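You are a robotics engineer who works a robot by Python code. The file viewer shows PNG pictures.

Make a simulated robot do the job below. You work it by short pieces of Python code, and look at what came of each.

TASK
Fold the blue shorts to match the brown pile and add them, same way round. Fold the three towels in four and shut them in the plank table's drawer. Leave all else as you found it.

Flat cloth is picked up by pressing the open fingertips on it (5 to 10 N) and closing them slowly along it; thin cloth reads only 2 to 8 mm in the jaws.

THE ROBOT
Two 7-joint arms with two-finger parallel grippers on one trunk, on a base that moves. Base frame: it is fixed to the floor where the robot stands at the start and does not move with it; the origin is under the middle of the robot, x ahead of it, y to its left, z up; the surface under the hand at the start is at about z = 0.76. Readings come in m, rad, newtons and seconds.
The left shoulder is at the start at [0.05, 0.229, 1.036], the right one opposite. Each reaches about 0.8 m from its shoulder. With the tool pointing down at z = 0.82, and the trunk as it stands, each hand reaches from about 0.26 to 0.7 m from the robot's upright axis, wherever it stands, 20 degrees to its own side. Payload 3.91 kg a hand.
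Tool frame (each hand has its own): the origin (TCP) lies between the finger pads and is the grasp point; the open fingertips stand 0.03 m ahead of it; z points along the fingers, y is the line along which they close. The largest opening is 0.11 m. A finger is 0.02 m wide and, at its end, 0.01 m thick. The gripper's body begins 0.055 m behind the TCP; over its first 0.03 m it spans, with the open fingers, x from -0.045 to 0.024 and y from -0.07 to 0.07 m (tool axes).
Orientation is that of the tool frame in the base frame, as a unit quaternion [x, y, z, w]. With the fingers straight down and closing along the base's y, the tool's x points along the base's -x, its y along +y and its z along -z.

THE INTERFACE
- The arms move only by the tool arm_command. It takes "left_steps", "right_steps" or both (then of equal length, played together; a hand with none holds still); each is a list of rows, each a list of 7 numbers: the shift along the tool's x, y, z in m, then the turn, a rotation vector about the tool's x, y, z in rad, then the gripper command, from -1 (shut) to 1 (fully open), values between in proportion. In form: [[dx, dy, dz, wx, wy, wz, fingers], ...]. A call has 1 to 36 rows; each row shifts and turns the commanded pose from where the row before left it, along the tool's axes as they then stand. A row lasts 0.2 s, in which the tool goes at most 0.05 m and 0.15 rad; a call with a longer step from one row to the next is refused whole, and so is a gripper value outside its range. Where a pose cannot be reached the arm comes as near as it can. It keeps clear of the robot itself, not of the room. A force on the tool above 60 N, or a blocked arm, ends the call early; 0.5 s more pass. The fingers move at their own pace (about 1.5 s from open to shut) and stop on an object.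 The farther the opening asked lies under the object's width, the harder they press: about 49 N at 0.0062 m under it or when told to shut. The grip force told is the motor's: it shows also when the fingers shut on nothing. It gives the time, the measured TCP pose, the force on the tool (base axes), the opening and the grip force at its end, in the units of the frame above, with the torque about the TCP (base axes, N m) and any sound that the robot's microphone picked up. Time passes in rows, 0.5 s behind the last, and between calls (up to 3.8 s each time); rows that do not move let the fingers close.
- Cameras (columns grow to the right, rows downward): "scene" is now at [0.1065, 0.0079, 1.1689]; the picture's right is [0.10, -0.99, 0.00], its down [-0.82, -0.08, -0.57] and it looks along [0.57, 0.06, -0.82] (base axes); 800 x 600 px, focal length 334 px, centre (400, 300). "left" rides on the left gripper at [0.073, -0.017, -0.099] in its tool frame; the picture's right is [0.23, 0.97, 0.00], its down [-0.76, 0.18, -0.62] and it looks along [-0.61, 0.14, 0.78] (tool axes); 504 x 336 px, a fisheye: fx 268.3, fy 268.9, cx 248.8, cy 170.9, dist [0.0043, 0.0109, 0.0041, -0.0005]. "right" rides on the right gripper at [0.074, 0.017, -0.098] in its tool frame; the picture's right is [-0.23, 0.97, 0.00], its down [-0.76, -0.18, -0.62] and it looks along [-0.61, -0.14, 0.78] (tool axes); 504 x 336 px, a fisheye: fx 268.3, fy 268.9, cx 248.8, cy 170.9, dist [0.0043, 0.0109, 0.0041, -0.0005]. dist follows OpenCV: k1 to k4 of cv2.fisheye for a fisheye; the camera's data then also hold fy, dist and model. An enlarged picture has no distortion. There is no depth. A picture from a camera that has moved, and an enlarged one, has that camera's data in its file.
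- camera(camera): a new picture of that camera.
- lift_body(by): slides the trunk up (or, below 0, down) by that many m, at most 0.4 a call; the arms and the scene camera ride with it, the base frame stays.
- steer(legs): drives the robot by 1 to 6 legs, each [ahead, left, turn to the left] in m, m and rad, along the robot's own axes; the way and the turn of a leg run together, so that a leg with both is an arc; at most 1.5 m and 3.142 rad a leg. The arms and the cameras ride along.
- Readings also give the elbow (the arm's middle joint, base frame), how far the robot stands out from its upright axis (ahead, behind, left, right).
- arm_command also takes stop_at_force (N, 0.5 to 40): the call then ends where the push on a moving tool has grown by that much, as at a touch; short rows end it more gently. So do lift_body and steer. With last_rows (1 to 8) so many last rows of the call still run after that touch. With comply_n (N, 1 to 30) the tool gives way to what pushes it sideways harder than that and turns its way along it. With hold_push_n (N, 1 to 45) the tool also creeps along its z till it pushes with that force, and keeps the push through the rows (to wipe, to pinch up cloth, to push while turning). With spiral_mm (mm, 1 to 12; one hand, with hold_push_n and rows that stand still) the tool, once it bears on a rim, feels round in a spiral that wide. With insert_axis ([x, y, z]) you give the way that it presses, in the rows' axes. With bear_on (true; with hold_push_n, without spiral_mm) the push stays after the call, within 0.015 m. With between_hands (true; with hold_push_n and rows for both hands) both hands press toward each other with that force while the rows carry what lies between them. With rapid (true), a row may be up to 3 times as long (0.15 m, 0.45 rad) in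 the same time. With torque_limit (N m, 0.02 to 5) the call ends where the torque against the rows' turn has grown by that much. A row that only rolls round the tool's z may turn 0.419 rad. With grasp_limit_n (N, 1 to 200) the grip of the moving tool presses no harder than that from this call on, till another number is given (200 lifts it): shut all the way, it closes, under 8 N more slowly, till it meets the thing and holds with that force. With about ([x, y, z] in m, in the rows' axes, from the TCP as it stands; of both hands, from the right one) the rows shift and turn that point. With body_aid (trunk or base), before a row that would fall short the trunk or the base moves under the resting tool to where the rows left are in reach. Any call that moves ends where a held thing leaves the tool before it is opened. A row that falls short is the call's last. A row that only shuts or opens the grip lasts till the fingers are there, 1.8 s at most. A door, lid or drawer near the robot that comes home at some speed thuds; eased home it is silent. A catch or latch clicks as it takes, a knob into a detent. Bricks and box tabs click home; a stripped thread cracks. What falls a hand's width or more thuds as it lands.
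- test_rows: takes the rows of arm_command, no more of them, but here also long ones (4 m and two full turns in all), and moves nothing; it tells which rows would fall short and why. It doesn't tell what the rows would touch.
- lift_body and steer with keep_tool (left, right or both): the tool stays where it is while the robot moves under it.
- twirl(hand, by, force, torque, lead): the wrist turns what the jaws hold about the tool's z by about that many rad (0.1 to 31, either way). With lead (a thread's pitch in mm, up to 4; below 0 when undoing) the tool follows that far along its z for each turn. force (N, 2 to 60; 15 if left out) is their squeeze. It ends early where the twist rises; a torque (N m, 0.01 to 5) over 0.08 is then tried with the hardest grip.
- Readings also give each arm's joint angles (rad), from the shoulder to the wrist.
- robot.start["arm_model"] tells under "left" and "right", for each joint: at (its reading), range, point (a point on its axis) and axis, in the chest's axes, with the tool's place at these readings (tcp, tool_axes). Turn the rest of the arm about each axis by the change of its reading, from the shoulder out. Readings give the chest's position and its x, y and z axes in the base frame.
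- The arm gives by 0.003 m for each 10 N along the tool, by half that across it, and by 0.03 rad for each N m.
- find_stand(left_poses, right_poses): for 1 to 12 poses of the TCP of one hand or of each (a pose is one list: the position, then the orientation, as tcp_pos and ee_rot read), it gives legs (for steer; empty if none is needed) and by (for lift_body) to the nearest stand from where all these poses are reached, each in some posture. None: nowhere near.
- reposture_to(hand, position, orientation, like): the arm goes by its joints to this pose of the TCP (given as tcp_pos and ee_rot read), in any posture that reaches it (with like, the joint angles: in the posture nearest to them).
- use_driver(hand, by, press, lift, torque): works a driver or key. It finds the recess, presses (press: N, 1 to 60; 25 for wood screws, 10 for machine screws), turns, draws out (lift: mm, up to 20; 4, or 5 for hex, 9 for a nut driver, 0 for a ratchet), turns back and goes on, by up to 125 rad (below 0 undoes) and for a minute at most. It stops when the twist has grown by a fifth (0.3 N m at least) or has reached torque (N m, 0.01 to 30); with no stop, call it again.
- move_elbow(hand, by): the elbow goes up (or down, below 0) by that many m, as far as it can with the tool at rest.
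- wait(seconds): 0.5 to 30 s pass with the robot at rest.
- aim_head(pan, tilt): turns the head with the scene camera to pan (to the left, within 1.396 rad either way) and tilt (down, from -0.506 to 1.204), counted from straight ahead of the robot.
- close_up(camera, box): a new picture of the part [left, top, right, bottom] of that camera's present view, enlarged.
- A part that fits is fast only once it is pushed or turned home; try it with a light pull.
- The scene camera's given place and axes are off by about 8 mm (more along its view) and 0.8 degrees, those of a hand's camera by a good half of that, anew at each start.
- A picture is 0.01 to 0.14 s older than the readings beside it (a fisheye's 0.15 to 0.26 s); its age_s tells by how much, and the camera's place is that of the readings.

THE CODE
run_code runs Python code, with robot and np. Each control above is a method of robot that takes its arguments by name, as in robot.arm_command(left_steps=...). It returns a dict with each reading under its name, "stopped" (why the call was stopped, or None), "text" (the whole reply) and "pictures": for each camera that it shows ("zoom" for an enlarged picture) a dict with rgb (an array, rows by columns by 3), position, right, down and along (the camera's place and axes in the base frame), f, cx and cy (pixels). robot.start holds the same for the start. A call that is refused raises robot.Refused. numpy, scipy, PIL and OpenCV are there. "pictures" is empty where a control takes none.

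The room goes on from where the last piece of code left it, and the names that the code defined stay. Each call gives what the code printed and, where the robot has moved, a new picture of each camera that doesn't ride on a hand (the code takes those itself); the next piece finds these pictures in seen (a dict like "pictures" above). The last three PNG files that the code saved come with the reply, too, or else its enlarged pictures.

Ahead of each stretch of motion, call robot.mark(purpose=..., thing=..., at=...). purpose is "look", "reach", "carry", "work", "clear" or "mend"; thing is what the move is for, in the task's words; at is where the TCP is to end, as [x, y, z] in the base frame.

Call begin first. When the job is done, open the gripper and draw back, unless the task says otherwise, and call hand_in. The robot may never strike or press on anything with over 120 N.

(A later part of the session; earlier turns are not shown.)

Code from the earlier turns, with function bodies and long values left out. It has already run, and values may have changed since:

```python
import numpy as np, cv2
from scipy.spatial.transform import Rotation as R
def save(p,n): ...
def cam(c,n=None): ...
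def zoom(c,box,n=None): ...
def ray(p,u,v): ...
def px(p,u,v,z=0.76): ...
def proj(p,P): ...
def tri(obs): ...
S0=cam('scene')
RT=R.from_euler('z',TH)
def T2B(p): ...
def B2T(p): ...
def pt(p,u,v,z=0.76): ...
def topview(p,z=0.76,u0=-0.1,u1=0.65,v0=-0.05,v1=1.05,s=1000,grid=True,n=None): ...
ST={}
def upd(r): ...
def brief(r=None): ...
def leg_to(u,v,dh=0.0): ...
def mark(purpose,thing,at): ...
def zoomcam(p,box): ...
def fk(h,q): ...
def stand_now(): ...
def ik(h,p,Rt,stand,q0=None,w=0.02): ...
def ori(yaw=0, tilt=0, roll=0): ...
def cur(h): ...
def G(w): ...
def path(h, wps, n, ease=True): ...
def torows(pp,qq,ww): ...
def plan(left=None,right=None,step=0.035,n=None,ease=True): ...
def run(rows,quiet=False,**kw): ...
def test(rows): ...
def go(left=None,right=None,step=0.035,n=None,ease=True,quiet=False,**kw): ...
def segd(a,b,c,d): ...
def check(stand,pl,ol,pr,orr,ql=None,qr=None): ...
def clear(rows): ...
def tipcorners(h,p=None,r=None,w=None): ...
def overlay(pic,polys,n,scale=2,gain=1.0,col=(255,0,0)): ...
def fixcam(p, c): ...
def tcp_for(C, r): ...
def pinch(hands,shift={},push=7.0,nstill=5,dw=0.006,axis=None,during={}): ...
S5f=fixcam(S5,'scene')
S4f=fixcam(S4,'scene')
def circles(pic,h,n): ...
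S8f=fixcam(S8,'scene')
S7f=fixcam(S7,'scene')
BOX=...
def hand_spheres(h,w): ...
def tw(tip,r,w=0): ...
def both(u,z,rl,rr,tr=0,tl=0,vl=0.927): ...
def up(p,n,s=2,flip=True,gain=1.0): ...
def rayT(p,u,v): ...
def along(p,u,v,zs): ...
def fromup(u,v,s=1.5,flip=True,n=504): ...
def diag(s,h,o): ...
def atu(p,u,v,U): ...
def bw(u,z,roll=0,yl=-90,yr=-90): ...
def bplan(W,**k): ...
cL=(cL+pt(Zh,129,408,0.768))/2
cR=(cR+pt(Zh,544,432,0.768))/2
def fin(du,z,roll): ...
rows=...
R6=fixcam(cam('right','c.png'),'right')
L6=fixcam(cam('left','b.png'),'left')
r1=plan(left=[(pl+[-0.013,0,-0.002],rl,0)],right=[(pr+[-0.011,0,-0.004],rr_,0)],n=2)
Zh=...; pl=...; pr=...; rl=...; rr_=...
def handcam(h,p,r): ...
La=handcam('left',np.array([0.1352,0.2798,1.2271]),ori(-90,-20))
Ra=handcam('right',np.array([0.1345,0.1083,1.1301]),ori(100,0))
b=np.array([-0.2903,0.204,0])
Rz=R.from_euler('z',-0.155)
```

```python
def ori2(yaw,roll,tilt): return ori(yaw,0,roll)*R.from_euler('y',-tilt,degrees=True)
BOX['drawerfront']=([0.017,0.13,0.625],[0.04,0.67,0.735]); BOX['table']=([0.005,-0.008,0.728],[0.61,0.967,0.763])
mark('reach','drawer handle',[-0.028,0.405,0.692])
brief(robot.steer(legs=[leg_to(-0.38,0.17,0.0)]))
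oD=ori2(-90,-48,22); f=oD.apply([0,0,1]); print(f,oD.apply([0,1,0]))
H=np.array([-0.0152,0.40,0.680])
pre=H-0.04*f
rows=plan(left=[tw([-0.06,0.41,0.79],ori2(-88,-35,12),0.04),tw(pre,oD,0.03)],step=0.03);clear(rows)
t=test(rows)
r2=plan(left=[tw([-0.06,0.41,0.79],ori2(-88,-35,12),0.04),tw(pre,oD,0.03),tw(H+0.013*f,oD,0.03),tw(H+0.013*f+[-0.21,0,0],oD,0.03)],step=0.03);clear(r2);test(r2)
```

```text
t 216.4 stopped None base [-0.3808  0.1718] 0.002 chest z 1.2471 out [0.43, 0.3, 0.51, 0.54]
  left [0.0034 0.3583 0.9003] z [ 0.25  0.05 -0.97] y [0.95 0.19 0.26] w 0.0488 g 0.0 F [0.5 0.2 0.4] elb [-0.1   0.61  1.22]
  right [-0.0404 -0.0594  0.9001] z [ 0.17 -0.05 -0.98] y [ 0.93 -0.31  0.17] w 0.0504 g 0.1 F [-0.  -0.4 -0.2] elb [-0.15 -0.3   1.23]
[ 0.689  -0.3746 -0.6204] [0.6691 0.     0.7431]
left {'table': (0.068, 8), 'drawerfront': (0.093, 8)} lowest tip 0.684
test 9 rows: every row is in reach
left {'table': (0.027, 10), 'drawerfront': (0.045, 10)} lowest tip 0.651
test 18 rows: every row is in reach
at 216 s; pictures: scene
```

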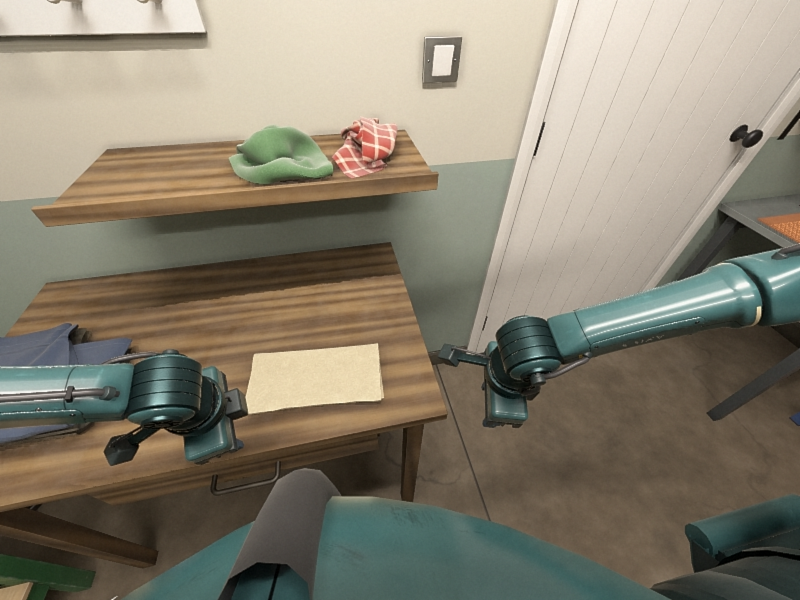

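```python
Zd=fixcam(zoom('scene',[180,420,320,525]),'scene')
run(rows)
brief(robot.aim_head(pan=0.1,tilt=0.95))
L8=fixcam(cam('left'),'left')
overlay(L8,[np.array([[-0.0152,0.342,0.68],[-0.0152,0.455,0.68],[0.016,0.459,0.68],[0.016,0.34,0.68]])]+tipcorners('left'),'a.png')
save(Zd,'b.png')
```

```text
>> ["left joints allow a turn about the tool's z of: [4.189, -2.094]"]
t 218.8 stopped None base [-0.3812  0.1715] 0.002 chest z 1.2473 out [0.39, 0.3, 0.55, 0.54]
  left [-0.063   0.4259  0.722 ] z [ 0.69 -0.38 -0.62] y [0.67 0.   0.74] w 0.029 g 0.1 F [0.3 0.2 0.1] elb [-0.23  0.65  1.1 ]
  right [-0.0403 -0.0595  0.8999] z [ 0.17 -0.05 -0.98] y [ 0.93 -0.31  0.17] w 0.0504 g 0.1 F [ 0.3 -0.7  0. ] elb [-0.15 -0.3   1.23]
t 220.0 stopped None base [-0.3812  0.1715] 0.002 chest z 1.2473 out [0.39, 0.3, 0.55, 0.54]
  left [-0.0629  0.4258  0.7224] z [ 0.69 -0.37 -0.62] y [ 0.67 -0.    0.74] w 0.029 g 0.0 F [0.5 0.2 0.2] elb [-0.23  0.65  1.1 ]
  right [-0.0402 -0.0594  0.8999] z [ 0.17 -0.05 -0.98] y [ 0.93 -0.31  0.17] w 0.0504 g 0.1 F [ 0.4 -0.9 -0.1] elb [-0.15 -0.3   1.23]
at 220 s; pictures: scene, a.png, b.png
```

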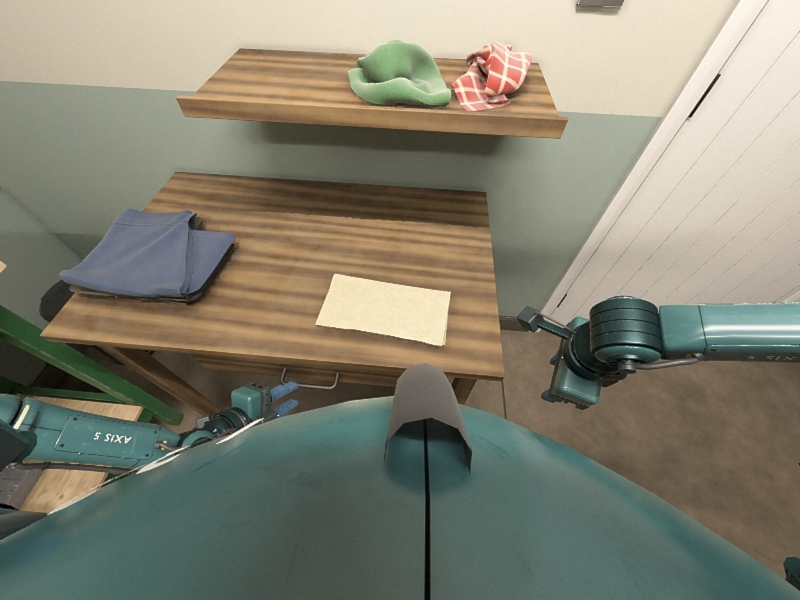

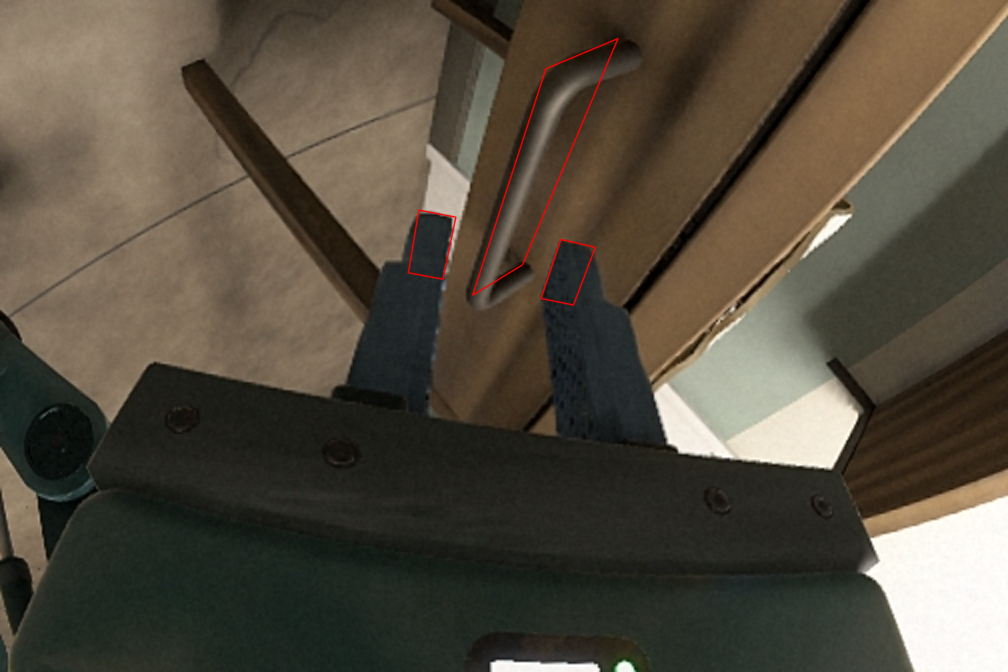

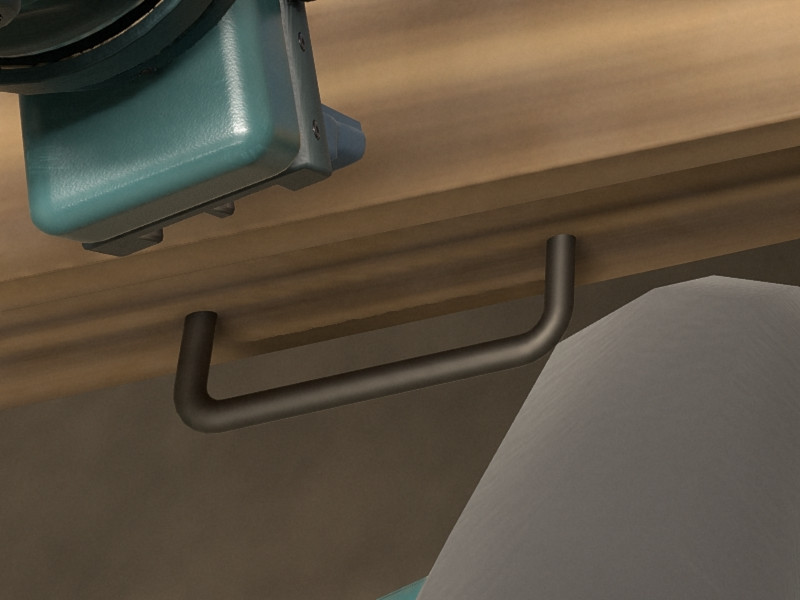

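```python
H=np.array([-0.0125,0.40,0.683])
rows=plan(left=[tw(H+0.013*f,oD,0.029)],step=0.015)
run(rows,quiet=True,stop_at_force=12) if False else run(rows,quiet=True)
run({'left_steps':[[0,0,0,0,0,0,-1]]})
if 0.005<ST['left_width']<0.016:
    mark('work','open the drawer',[-0.235,0.405,0.692])
    p,r=cur('left')
    rows=plan(left=[(p+[-0.21,0,0],r,0)],step=0.02)
    r=run(rows,comply_n=10)
cam('left','a.png');S17=fixcam(cam('scene'),'scene')
```

```text
>> ["left joints allow a turn about the tool's z of: [4.363, -5.585]"]
  >> ["left joints allow a turn about the tool's z of: [4.363, -5.585]"]
t 222.0 stopped None base [-0.3812  0.1716] 0.002 chest z 1.2473 out [0.39, 0.3, 0.52, 0.54]
  left [-0.0253  0.4064  0.6932] z [ 0.69 -0.37 -0.62] y [ 0.67 -0.    0.74] w 0.0096 g 49.0 F [-1.4  0.4 -0.1] elb [-0.21  0.62  1.07]
  right [-0.0403 -0.0593  0.8999] z [ 0.17 -0.05 -0.98] y [ 0.93 -0.31  0.17] w 0.0504 g 0.1 F [ 0.2 -0.8 -0.1] elb [-0.15 -0.3   1.23]
  >> ["left joints allow a turn about the tool's z of: [0.873, -0.698]"]
t 224.7 stopped None base [-0.3812  0.1716] 0.002 chest z 1.2473 out [0.39, 0.3, 0.54, 0.54]
  left [-0.2246  0.4052  0.6929] z [ 0.7  -0.37 -0.61] y [ 0.66 -0.    0.75] w 0.0096 g 48.9 F [12.4 -0.   0.4] elb [-0.29  0.64  1.05]
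  right [-0.0399 -0.0597  0.8993] z [ 0.17 -0.05 -0.98] y [ 0.93 -0.31  0.17] w 0.0504 g 0.1 F [-0.2 -0.4 -0.1] elb [-0.15 -0.3   1.23]
at 225 s; pictures: scene, a.png
```

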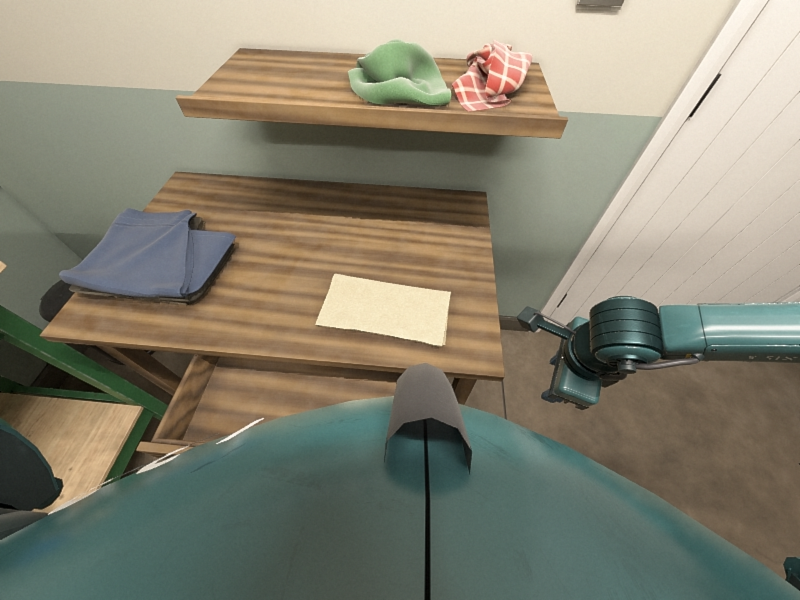

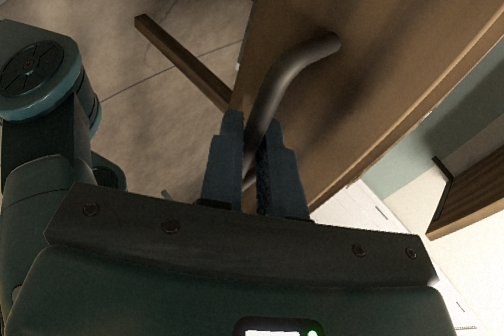

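```python
mark('reach','cream towel, middle line',[0.148,0.245,0.80])
p,r=cur('left')
BOX['drawerfront']=([-0.183,0.13,0.625],[-0.163,0.67,0.735])
rows=plan(left=[(p-0.035*f,r,0.032),([-0.25,0.44,0.80],ori2(-75,-35,12),0.04),([-0.11,0.40,0.90],ori(-5,-10),0.07)],step=0.04)
rows['left_steps']=[[0,0,0,0,0,0,G(0.03)]]+[x[:6]+[max(x[6],G(0.03))] for x in rows['left_steps']]
clear(rows)
if 'every row' in test(rows):
    run(rows)
    L9=fixcam(cam('left'),'left');up(L9,'a.png',s=2);S17=fixcam(cam('scene'),'scene');Zd=fixcam(zoom('scene',[120,330,480,600],'b.png'),'scene')
```

```text
left {'drawerfront': (0.044, 0)} lowest tip 0.653
test 19 rows: left hand would fall short: row 11, 12, 13, 14, 15, 16, 17, 18 (row 11: joint 4 at its end (1 is at the shoulder); short by 0.015 m and 0.122 rad; another posture of the arm reaches the last pose; with body_aid the robot looks for a place from which the rows are in reach)
at 225 s; pictures: scene
```

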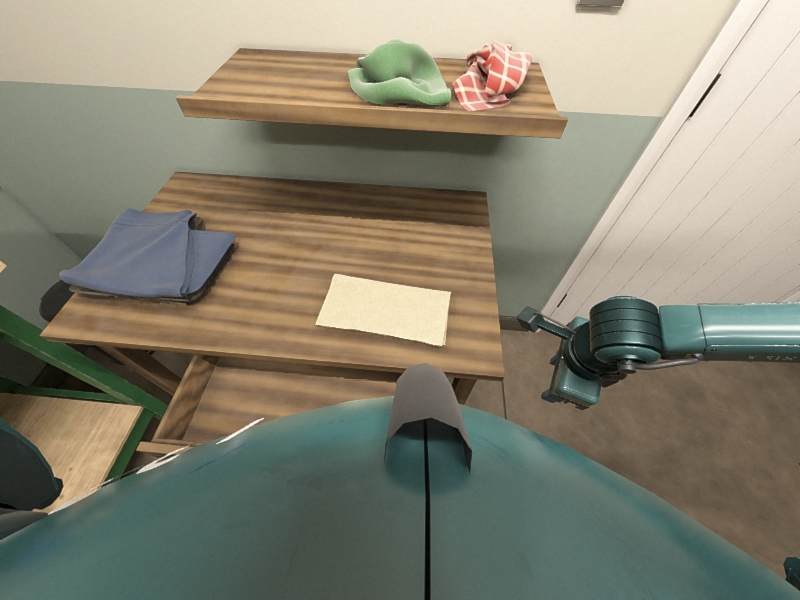

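```python
rows=plan(left=[(p-0.035*f,r,0.032),([-0.235,0.44,0.785],ori2(-80,-30,15),0.04),([-0.15,0.44,0.815],ori(-45,0,-8),0.055),([-0.07,0.40,0.85],ori(-5,-8),0.07)],step=0.04)
rows['left_steps']=[[0,0,0,0,0,0,G(0.03)]]+[x[:6]+[max(x[6],G(0.03))] for x in rows['left_steps']]
clear(rows)
if 'every row' in test(rows):
    run(rows)
    L9=fixcam(cam('left'),'left');up(L9,'a.png',s=2);S17=fixcam(cam('scene'),'scene');Zd=fixcam(zoom('scene',[120,330,480,600],'b.png'),'scene')
```

```text
left {'table': (0.138, 16), 'drawerfront': (0.044, 0)} lowest tip 0.653
test 19 rows: every row is in reach
  >> ["left joints allow a turn about the tool's z of: [4.014, -2.094]"]
t 229.6 stopped None base [-0.3812  0.1715] 0.002 chest z 1.2471 out [0.39, 0.3, 0.54, 0.54]
  left [-0.076   0.4019  0.8473] z [-0.16  0.01 -0.99] y [ 0.09  1.   -0.  ] w 0.0696 g 0.0 F [ 0.1 -0.1 -0.1] elb [-0.19  0.65  1.13]
  right [-0.0403 -0.0596  0.8997] z [ 0.17 -0.05 -0.98] y [ 0.93 -0.31  0.17] w 0.0504 g 0.1 F [-0.2 -0.3 -0.1] elb [-0.15 -0.3   1.23]
at 230 s; pictures: scene, a.png, b.png
```

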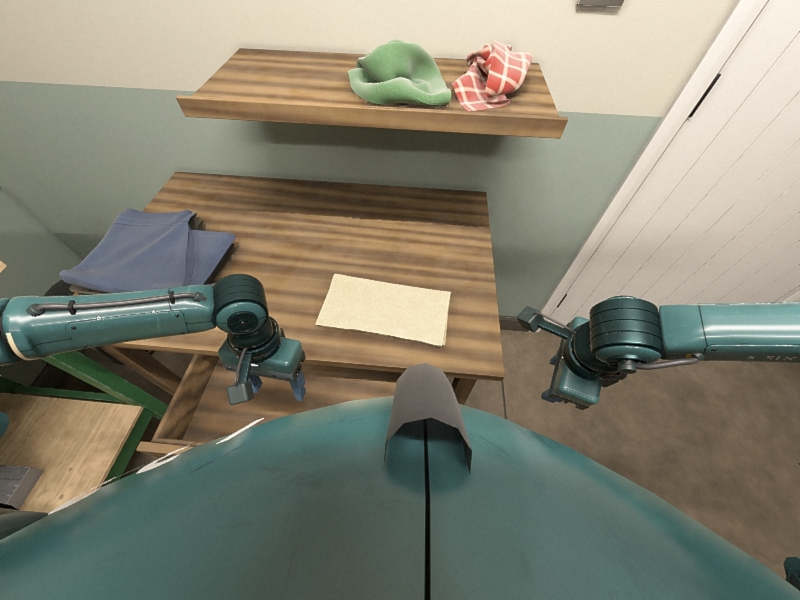

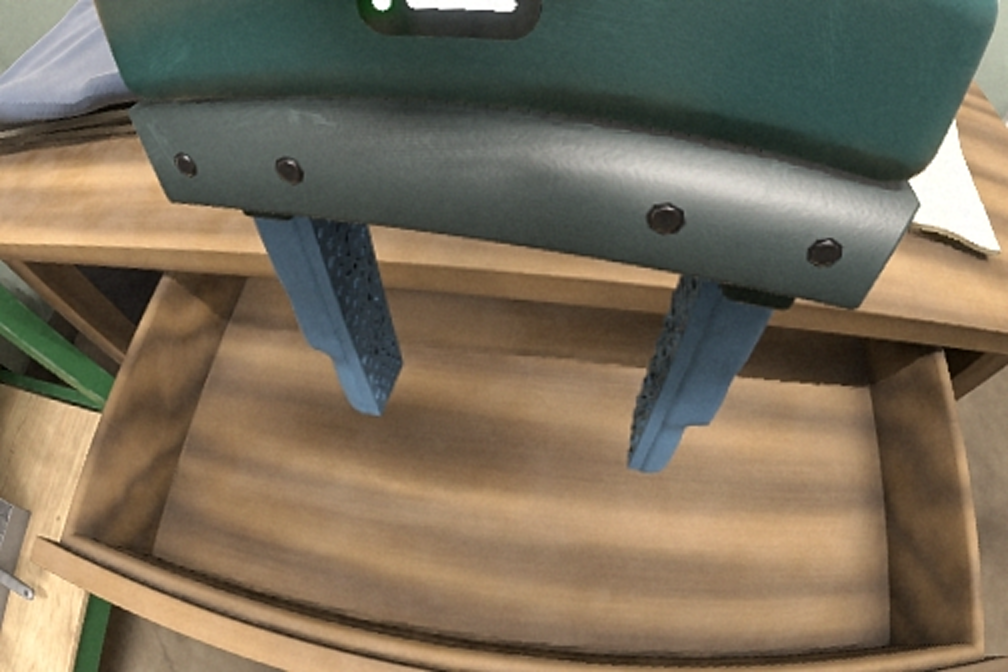

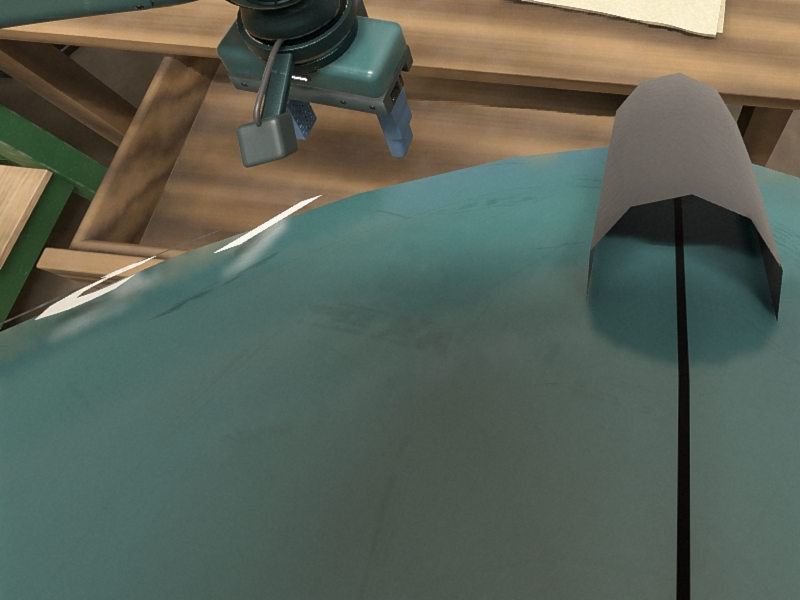

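```python
fl=lambda u,v:(504-u/2,336-v/2)
for n,o in dict(wallTL=[(L9,*fl(78,535)),(Zd,82,240)],panelL=[(L9,*fl(38,537)),(Zd,47,246)]).items():
    X,e=tri(o);print(n,B2T(X),e)
# floor line along u: intersect the two planes
def plane(p,a,b):
    o,d1=rayT(p,*a);_,d2=rayT(p,*b);n=np.cross(d1,d2);return n/np.linalg.norm(n),o
n1,o1=plane(L9,fl(152,555),fl(243,282));n2,o2=plane(Zd,(140,243),(215,75))
print('floor line',np.linalg.solve(np.array([n1,n2,[1,0,0]]),[n1@o1,n2@o2,-0.08]))
for z in(0.635,0.645): print(z,[pt(L9,*fl(*q),z) for q in((152,555),(243,282),(890,645),(868,342),(500,640))])
for z in(0.715,0.725): print(z,[pt(L9,*fl(*q),z) for q in((78,535),(962,640),(500,655),(938,350))])
Zs=fixcam(zoom('scene',[300,250,470,370]),'scene');topview(Zs,z=0.772,u0=0.0,u1=0.3,v0=0.03,v1=0.45,s=2000,n='a.png');
```

```text
wallTL [-0.1566  0.6493  0.7069] [0.0019, 0.0019]
panelL [-0.1668  0.664   0.7241] [0.0015, 0.0015]
floor line [-0.08    0.6455  0.6355]
0.635 [array([-0.1562,  0.6442,  0.635 ]), array([0.0679, 0.6489, 0.635 ]), array([-0.1519,  0.1517,  0.635 ]), array([0.0723, 0.1462, 0.635 ]), array([-0.1522,  0.403 ,  0.635 ])]
0.645 [array([-0.1556,  0.6363,  0.645 ]), array([0.0616, 0.6409, 0.645 ]), array([-0.1513,  0.1591,  0.645 ]), array([0.0658, 0.1538, 0.645 ]), array([-0.1516,  0.4026,  0.645 ])]
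0.715 [array([-0.157 ,  0.6389,  0.715 ]), array([-0.15  ,  0.1613,  0.715 ]), array([-0.1544,  0.3988,  0.715 ]), array([0.0214, 0.15  , 0.715 ])]
0.725 [array([-0.1561,  0.6286,  0.725 ]), array([-0.1494,  0.1708,  0.725 ]), array([-0.1536,  0.3984,  0.725 ]), array([0.015 , 0.1599, 0.725 ])]
at 230 s; pictures: a.png
```

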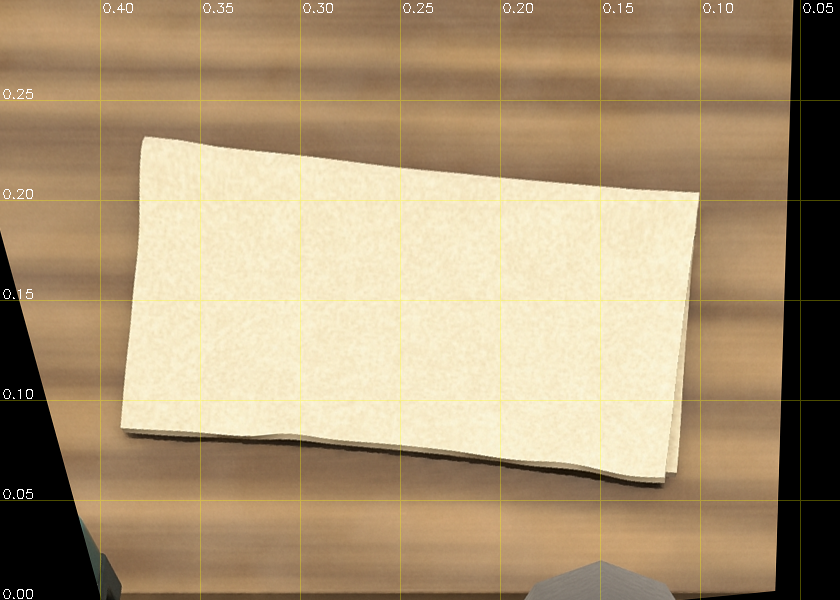

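```python
mark('work','open the drawer wider',[-0.197,0.40,0.72])
o0=ori(0,0)
rows=plan(left=[([-0.11,0.40,0.76],o0,0.07),([-0.132,0.40,0.718],o0,0.07)],step=0.03)
r2=plan(left=[([-0.11,0.40,0.76],o0,0.07),([-0.132,0.40,0.718],o0,0.07),([-0.2,0.40,0.718],o0,0.07)],step=0.03);clear(r2)
if 'every row' in test(r2):
    run(rows,quiet=True)
    rows=plan(left=[([-0.2,0.40,0.718],o0,0.07)],step=0.012,ease=False)
    run(rows,stop_at_force=28)
    L9=fixcam(cam('left'),'left');up(L9,'a.png',s=2)
```

```text
left {'table': (0.084, 3), 'drawerfront': (0.029, 5)} lowest tip 0.688
test 7 rows: left hand would fall short: row 7 (row 7: the arm would meet the robot's body; short by 0.004 m and 0.0 rad; the last pose is in reach with the trunk moved by -0.05 m; with body_aid the robot looks for a place from which the rows are in reach)
at 230 s; pictures: scene
```

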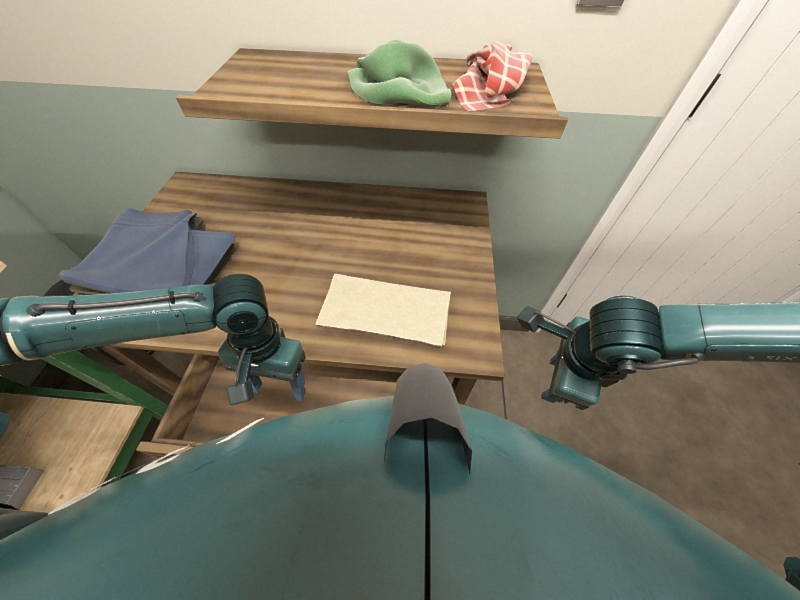

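```python
mark('work','open the drawer wider',[-0.195,0.46,0.72])
wp=[([-0.11,0.44,0.76],o0,0.07),([-0.132,0.46,0.718],o0,0.07)]
rows=plan(left=wp,step=0.03)
r2=plan(left=wp+[([-0.197,0.46,0.718],o0,0.07)],step=0.03);clear(r2)
if 'every row' in test(r2):
    run(rows,quiet=True)
    rows=plan(left=[([-0.197,0.46,0.718],o0,0.07)],step=0.012,ease=False)
    run(rows,stop_at_force=28)
    L9=fixcam(cam('left'),'left');up(L9,'a.png',s=2)
```

```text
left {'table': (0.086, 3), 'drawerfront': (0.029, 6)} lowest tip 0.688
test 8 rows: every row is in reach
  >> ["left joints allow a turn about the tool's z of: [4.712, -3.142]"]
  >> ["left joints allow a turn about the tool's z of: [4.712, -3.142]", 'the trunk leant on something, up to 20 N', "stopped in row 4 (left hand): the force on the tool changed by as much as was asked; the commanded pose now lies on the row's line, as far along as the tool got"]
t 233.3 stopped stopped in row 4 (left hand): the force on the tool changed by as much as was asked; the commanded pose now lies on the row's line, as far along as the tool got base [-0.3813  0.1716] 0.002 chest z 1.2477 out [0.39, 0.3, 0.56, 0.54]
  left [-0.1496  0.4595  0.7182] z [ 0.01 -0.01 -1.  ] y [ 0.    1.   -0.01] w 0.0696 g 0.0 F [2.5 0.4 0.4] elb [-0.25  0.66  1.1 ]
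  right [-0.0402 -0.0596  0.8996] z [ 0.17 -0.05 -0.98] y [ 0.93 -0.31  0.17] w 0.0504 g 0.2 F [ 0.1 -0.5 -0.1] elb [-0.15 -0.3   1.23]
at 233 s; pictures: scene, a.png
```

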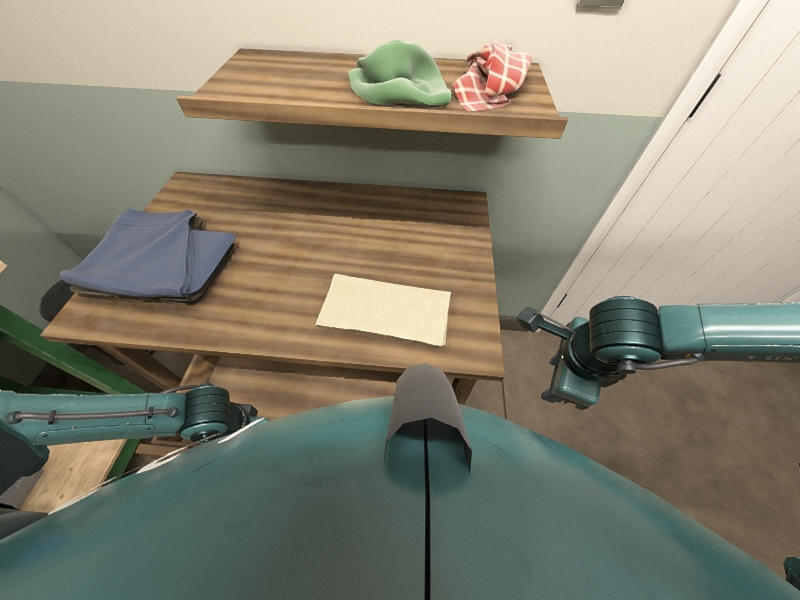

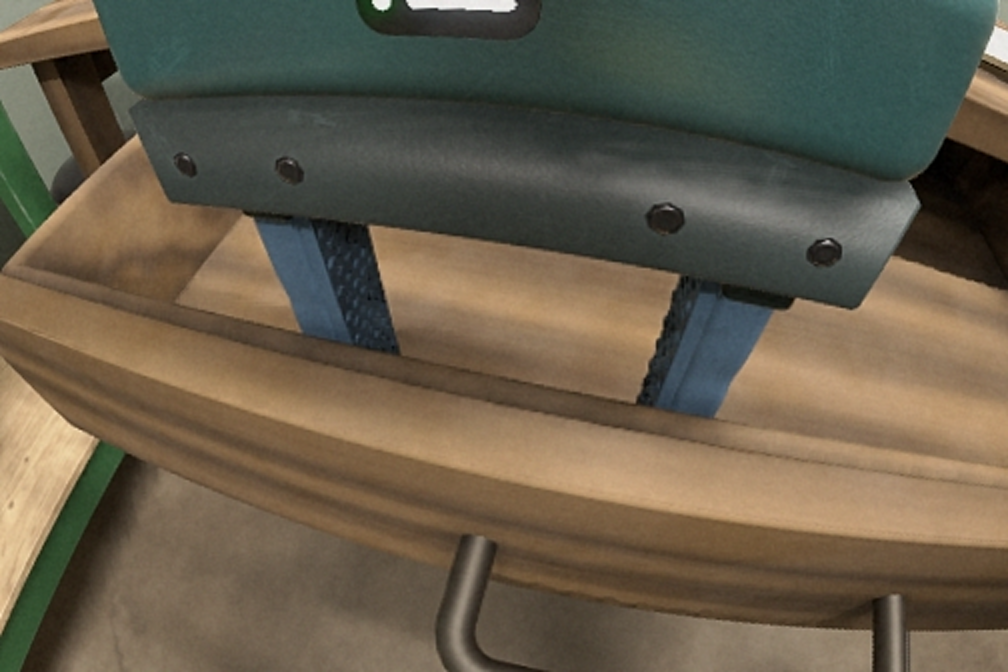

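```python
mark('mend','drawer, clear of the trunk',[-0.165,0.46,0.72])
r=robot.steer(legs=[leg_to(-0.422,0.17,0.0)],keep_tool='left');brief(r);print([l for l in r['text'].split('\n') if 'lean' in l or 'bump' in l])
if B2T([*ST['robot x, y, heading'][:2],0])[0]<-0.414:
    rows=plan(left=[([-0.166,0.46,0.718],o0,0.07)],n=3,ease=False)
    run(rows,stop_at_force=22)
```

```text
t 234.9 stopped None base [-0.4252  0.1678] -0.001 chest z 1.2477 out [0.39, 0.3, 0.54, 0.54]
  left [-0.1497  0.4594  0.7177] z [ 0.  0. -1.] y [0. 1. 0.] w 0.0696 g 0.1 F [ 3.2  0.3 -1.1] elb [-0.28  0.65  1.1 ]
  right [-0.0822 -0.0615  0.8997] z [ 0.16 -0.05 -0.98] y [ 0.93 -0.32  0.17] w 0.0504 g 0.0 F [0.1 0.  0. ] elb [-0.19 -0.31  1.23]
[]
  >> ["left joints allow a turn about the tool's z of: [4.538, -3.142]"]
t 236.0 stopped None base [-0.4252  0.1678] -0.001 chest z 1.2476 out [0.39, 0.3, 0.55, 0.54]
  left [-0.1599  0.4592  0.7177] z [ 0.01 -0.   -1.  ] y [ 0.  1. -0.] w 0.0696 g 0.1 F [12.1 -1.7 -3.9] elb [-0.28  0.66  1.1 ]
  right [-0.0821 -0.0616  0.8996] z [ 0.16 -0.05 -0.98] y [ 0.93 -0.32  0.17] w 0.0504 g 0.0 F [-0.  -0.2 -0.1] elb [-0.19 -0.31  1.23]
at 236 s; pictures: scene
```

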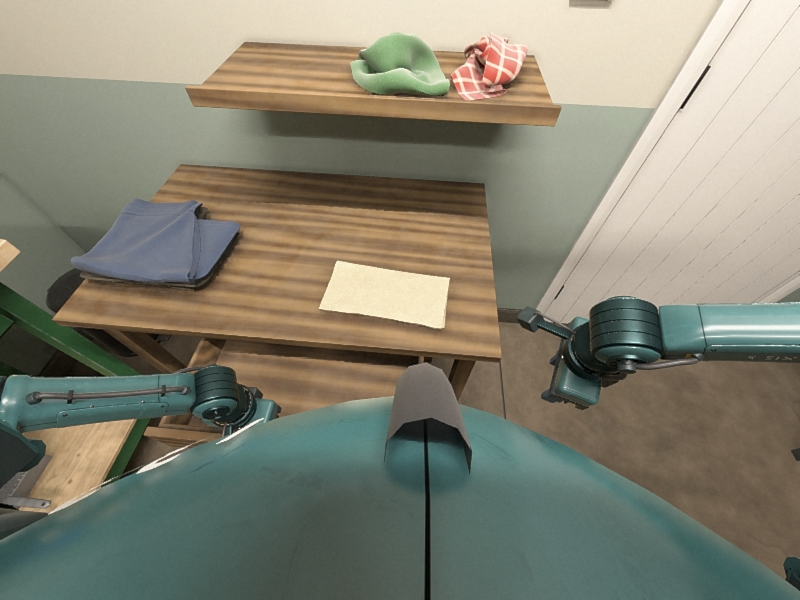

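```python
BOX['drawerfront']=([-0.2,0.13,0.625],[-0.169,0.67,0.726]);BOX['dleft']=([-0.2,0.646,0.625],[0.02,0.66,0.709]);BOX['dright']=([-0.2,0.138,0.625],[0.02,0.151,0.709]);BOX['dfloor']=([-0.2,0.138,0.6],[0.02,0.66,0.636])
mark('reach','cream towel, middle line',[0.145,0.2455,0.80])
oP=ori(-5.4,0)
rows=plan(left=[([-0.14,0.455,0.76],o0,0.07),([-0.07,0.40,0.85],o0,0.07),([0.09,0.275,0.90],oP,0.07)],step=0.04);clear(rows)
if 'every row' in test(rows):
    run(rows,quiet=True)
    brief(robot.lift_body(by=-0.06))
    L10=fixcam(cam('left'),'left');topview(L10,z=0.772,u0=0.0,u1=0.3,v0=0.03,v1=0.45,s=2000,n='a.png')
```

```text
left {'table': (0.114, 1), 'drawerfront': (0.064, 0)} lowest tip 0.712
test 10 rows: every row is in reach
  >> ["left joints allow a turn about the tool's z of: [3.84, -2.269]"]
t 239.8 stopped None base [-0.4252  0.1677] -0.001 chest z 1.1878 out [0.56, 0.3, 0.4, 0.54]
  left [0.0851 0.276  0.8387] z [-0.  0. -1.] y [0.09 1.   0.  ] w 0.0696 g 0.1 F [ 0.1  0.  -0.1] elb [-0.11  0.5   1.06]
  right [-0.0829 -0.0613  0.8408] z [ 0.17 -0.05 -0.98] y [ 0.93 -0.32  0.18] w 0.0504 g 0.0 F [-0.4 -0.1 -0.3] elb [-0.19 -0.31  1.17]
at 240 s; pictures: scene, a.png
```

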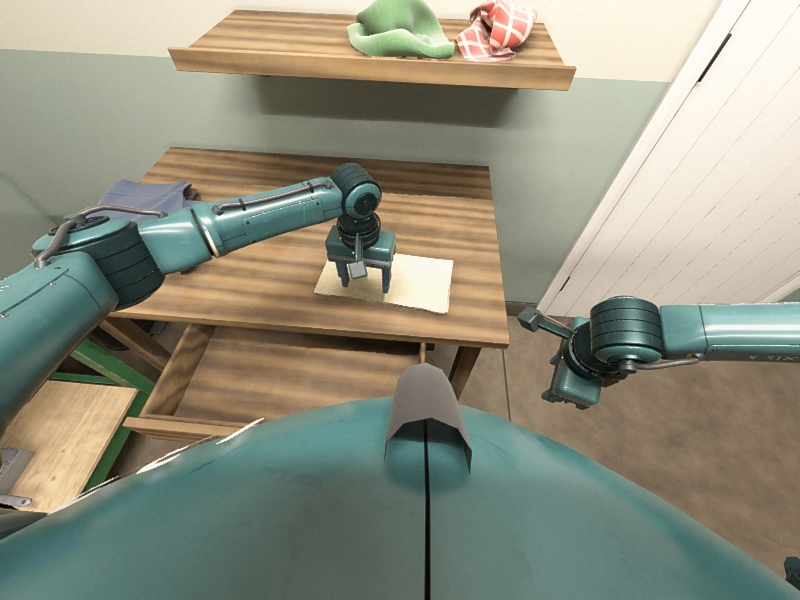

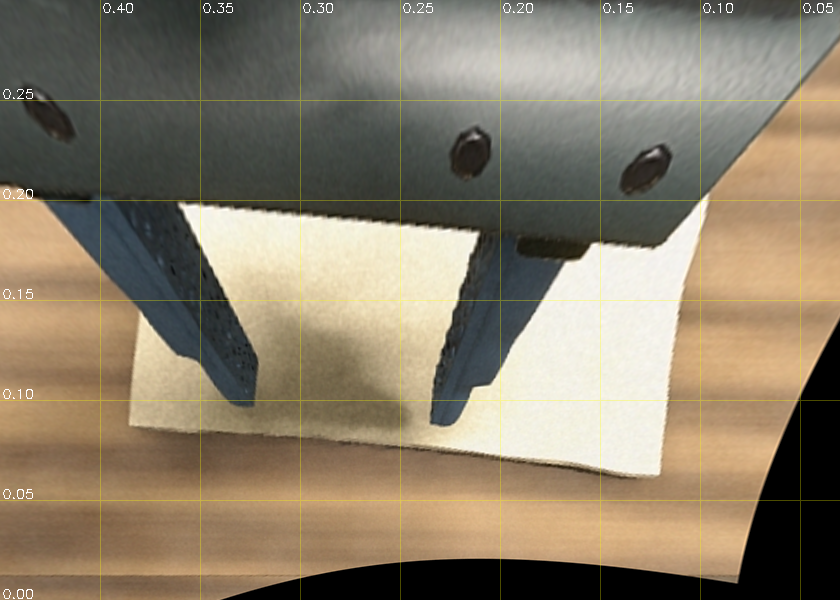

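```python
rows=plan(left=[([0.135,0.25,0.82],oP,0.065),([0.146,0.2455,0.804],oP,0.065)],step=0.022);clear(rows)
if 'every row' in test(rows):
    run(rows,quiet=True)
    pinch(['left'],push=8,nstill=3,dw=0.007)
    zoom('scene',[290,220,470,355],'a.png');up(cam('left'),'b.png',s=1.5)
```

```text
left {'shelf': (0.13, 3), 'table': (0.087, 3), 'lip': (0.13, 3)} lowest tip 0.774
test 4 rows: every row is in reach
  >> ["left joints allow a turn about the tool's z of: [3.491, -2.443]"]
  >> ["left joints allow a turn about the tool's z of: [3.491, -2.443]"]
t 245.9 stopped None base [-0.4252  0.1678] -0.001 chest z 1.1879 out [0.62, 0.3, 0.31, 0.54]
  left [0.1454 0.2442 0.7972] z [-0. -0. -1.] y [ 0.1  1.  -0. ] w 0.0102 g 41.1 F [1.2 0.2 7.9] elb [-0.09  0.41  1.06]
  right [-0.0832 -0.0614  0.8398] z [ 0.17 -0.05 -0.98] y [ 0.93 -0.32  0.18] w 0.0504 g 0.1 F [-0.4  0.2  0.3] elb [-0.19 -0.31  1.17]
at 246 s; pictures: scene, a.png, b.png
```

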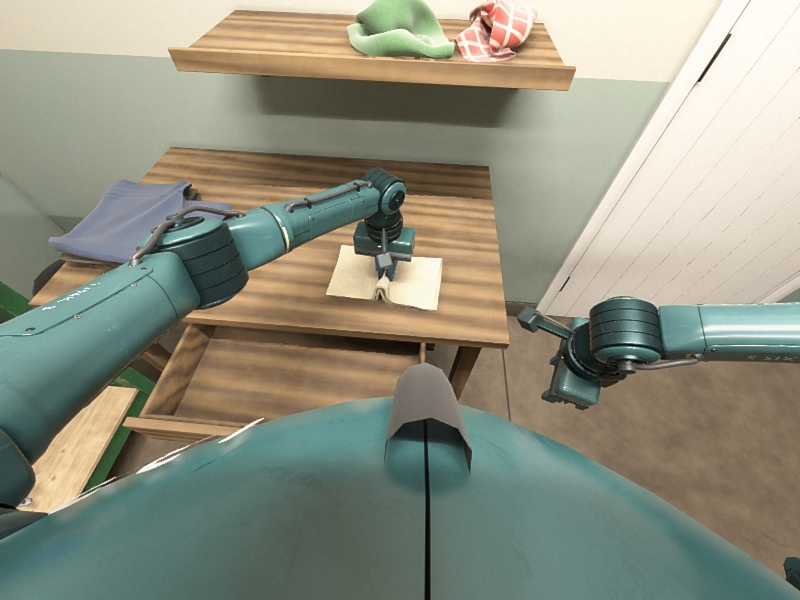

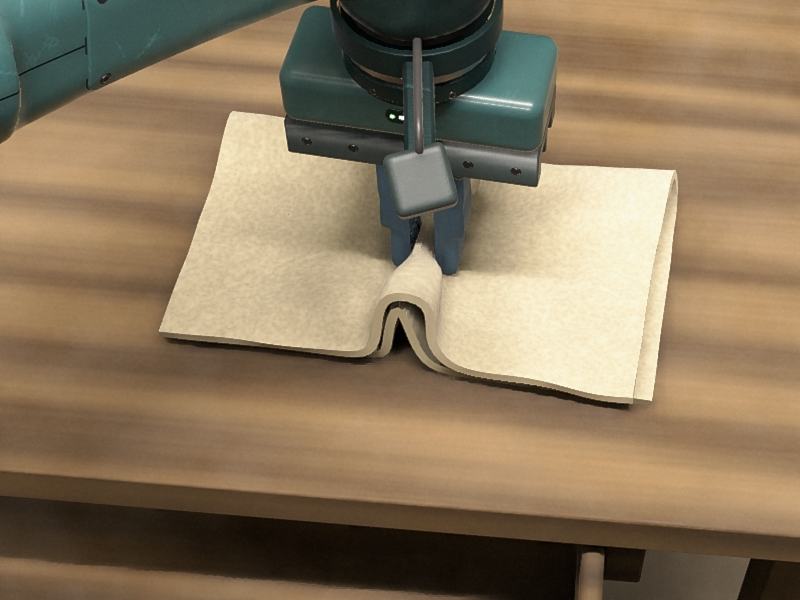

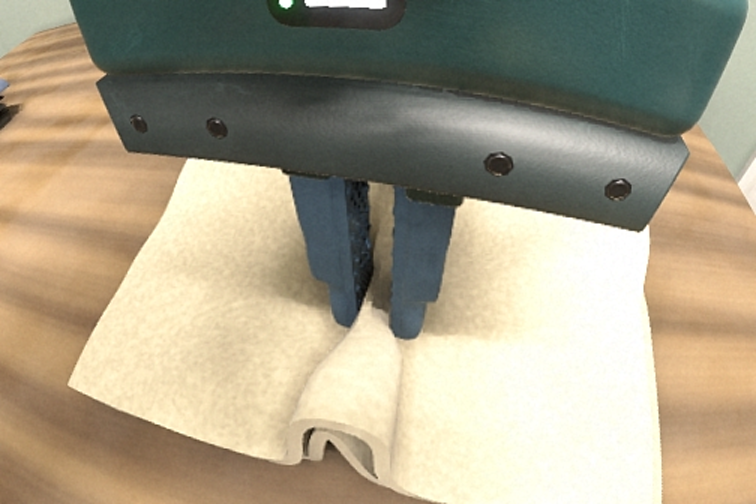

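```python
mark('carry','cream towel into the drawer',[-0.082,0.59,0.69])
rows=plan(left=[tw([0.14,0.25,0.83],oP),tw([0.11,0.28,0.905],ori(-3,0,5)),tw([-0.04,0.40,0.895],ori(0,0,18)),tw([-0.083,0.45,0.86],ori(0,0,25)),tw([-0.083,0.46,0.80],ori(0,0,28))],step=0.028);clear(rows)
if 'every row' in test(rows):
    run(rows)
    Zs=fixcam(zoom('scene',[130,290,350,455],'a.png'),'scene');L10=fixcam(cam('left'),'left');up(L10,'b.png',s=2)
```

```text
left {'shelf': (0.118, 2), 'table': (0.098, 0), 'lip': (0.118, 2), 'drawerfront': (0.137, 17)} lowest tip 0.785
test 18 rows: every row is in reach
  >> ["left joints allow a turn about the tool's z of: [3.316, -2.618]"]
t 250.0 stopped None base [-0.4252  0.1678] -0.001 chest z 1.1874 out [0.39, 0.3, 0.59, 0.54]
  left [-0.084   0.4746  0.8229] z [-0.   -0.47 -0.88] y [-0.    0.88 -0.47] w 0.0083 g 30.6 F [ 0.1  0.4 -0.4] elb [-0.32  0.7   1.12]
  right [-0.0828 -0.0613  0.8397] z [ 0.17 -0.05 -0.98] y [ 0.93 -0.32  0.17] w 0.0504 g 0.1 F [-0.3 -0.   0. ] elb [-0.19 -0.31  1.17]
at 251 s; pictures: scene, a.png, b.png
```

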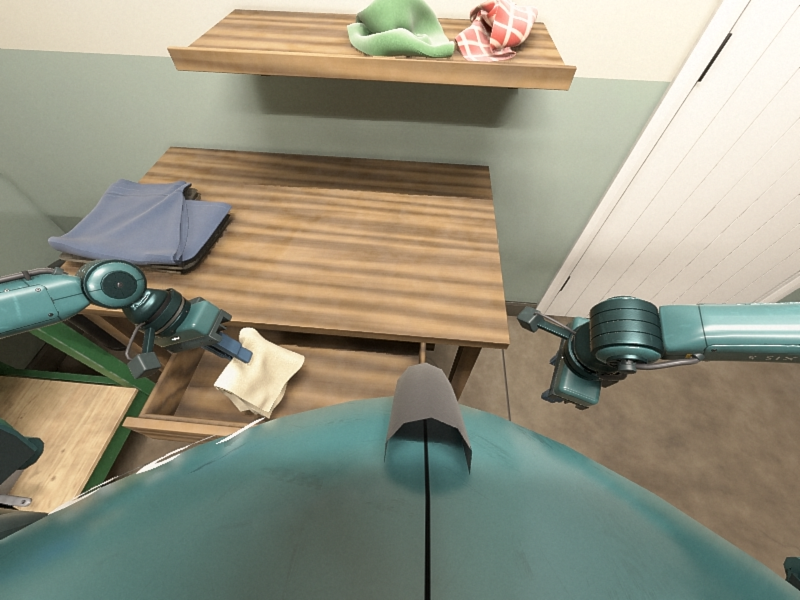

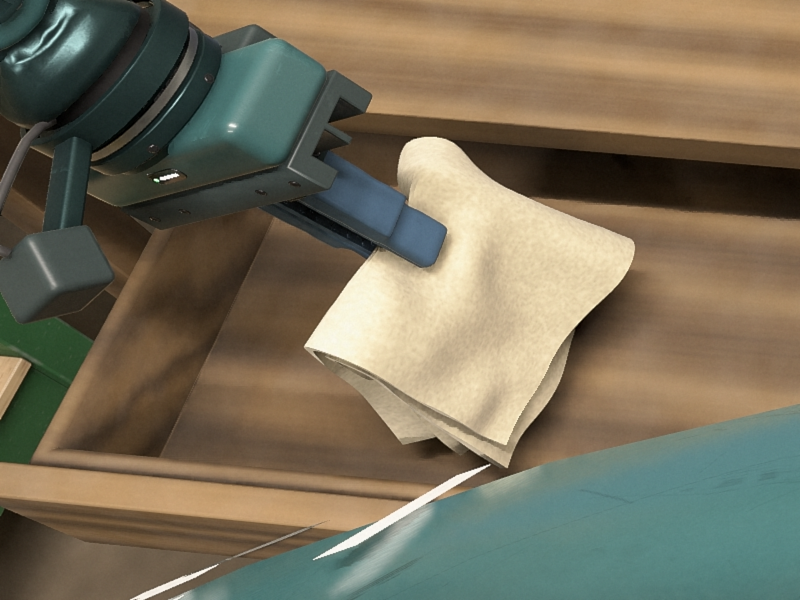

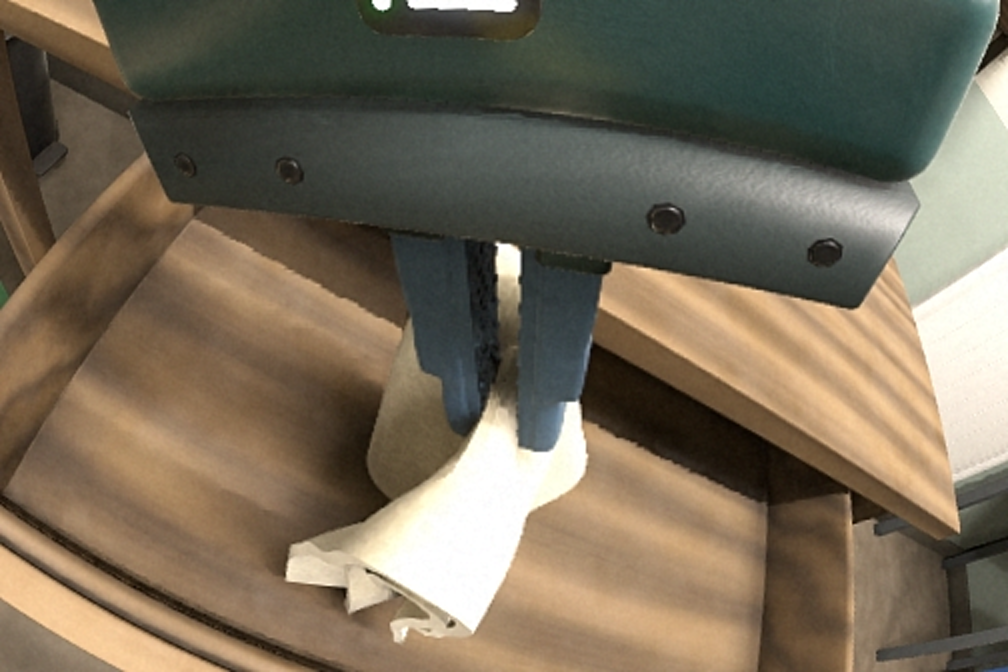

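```python
U=-0.083
rows=plan(left=[tw([U,0.455,0.757],ori(0,0,30)),tw([U,0.505,0.742],ori(0,0,30)),tw([U,0.55,0.705],ori(0,0,25)),tw([U,0.585,0.662],ori(0,0,17))],step=0.016);clear(rows)
if 'every row' in test(rows):
    run(rows)
    Zs=fixcam(zoom('scene',[130,290,350,455],'a.png'),'scene');L10=fixcam(cam('left'),'left');up(L10,'b.png',s=2)
```

```text
left {'table': (0.041, 12), 'drawerfront': (0.048, 12), 'dleft': (0.017, 12), 'dfloor': (0.09, 12)} lowest tip 0.659
test 13 rows: every row is in reach
  >> ["left joints allow a turn about the tool's z of: [2.967, -2.967]"]
t 253.6 stopped None base [-0.4252  0.1677] -0.001 chest z 1.1882 out [0.39, 0.3, 0.57, 0.54]
  left [-0.0827  0.5912  0.6938] z [ 0.   -0.3  -0.95] y [ 0.01  0.95 -0.3 ] w 0.0083 g 30.9 F [-0.7 -1.6  6.8] elb [-0.31  0.68  1.07]
  right [-0.0831 -0.0618  0.8398] z [ 0.17 -0.05 -0.98] y [ 0.93 -0.32  0.17] w 0.0504 g 0.1 F [ 0.  -0.3  0.4] elb [-0.19 -0.31  1.17]
at 254 s; pictures: scene, a.png, b.png
```

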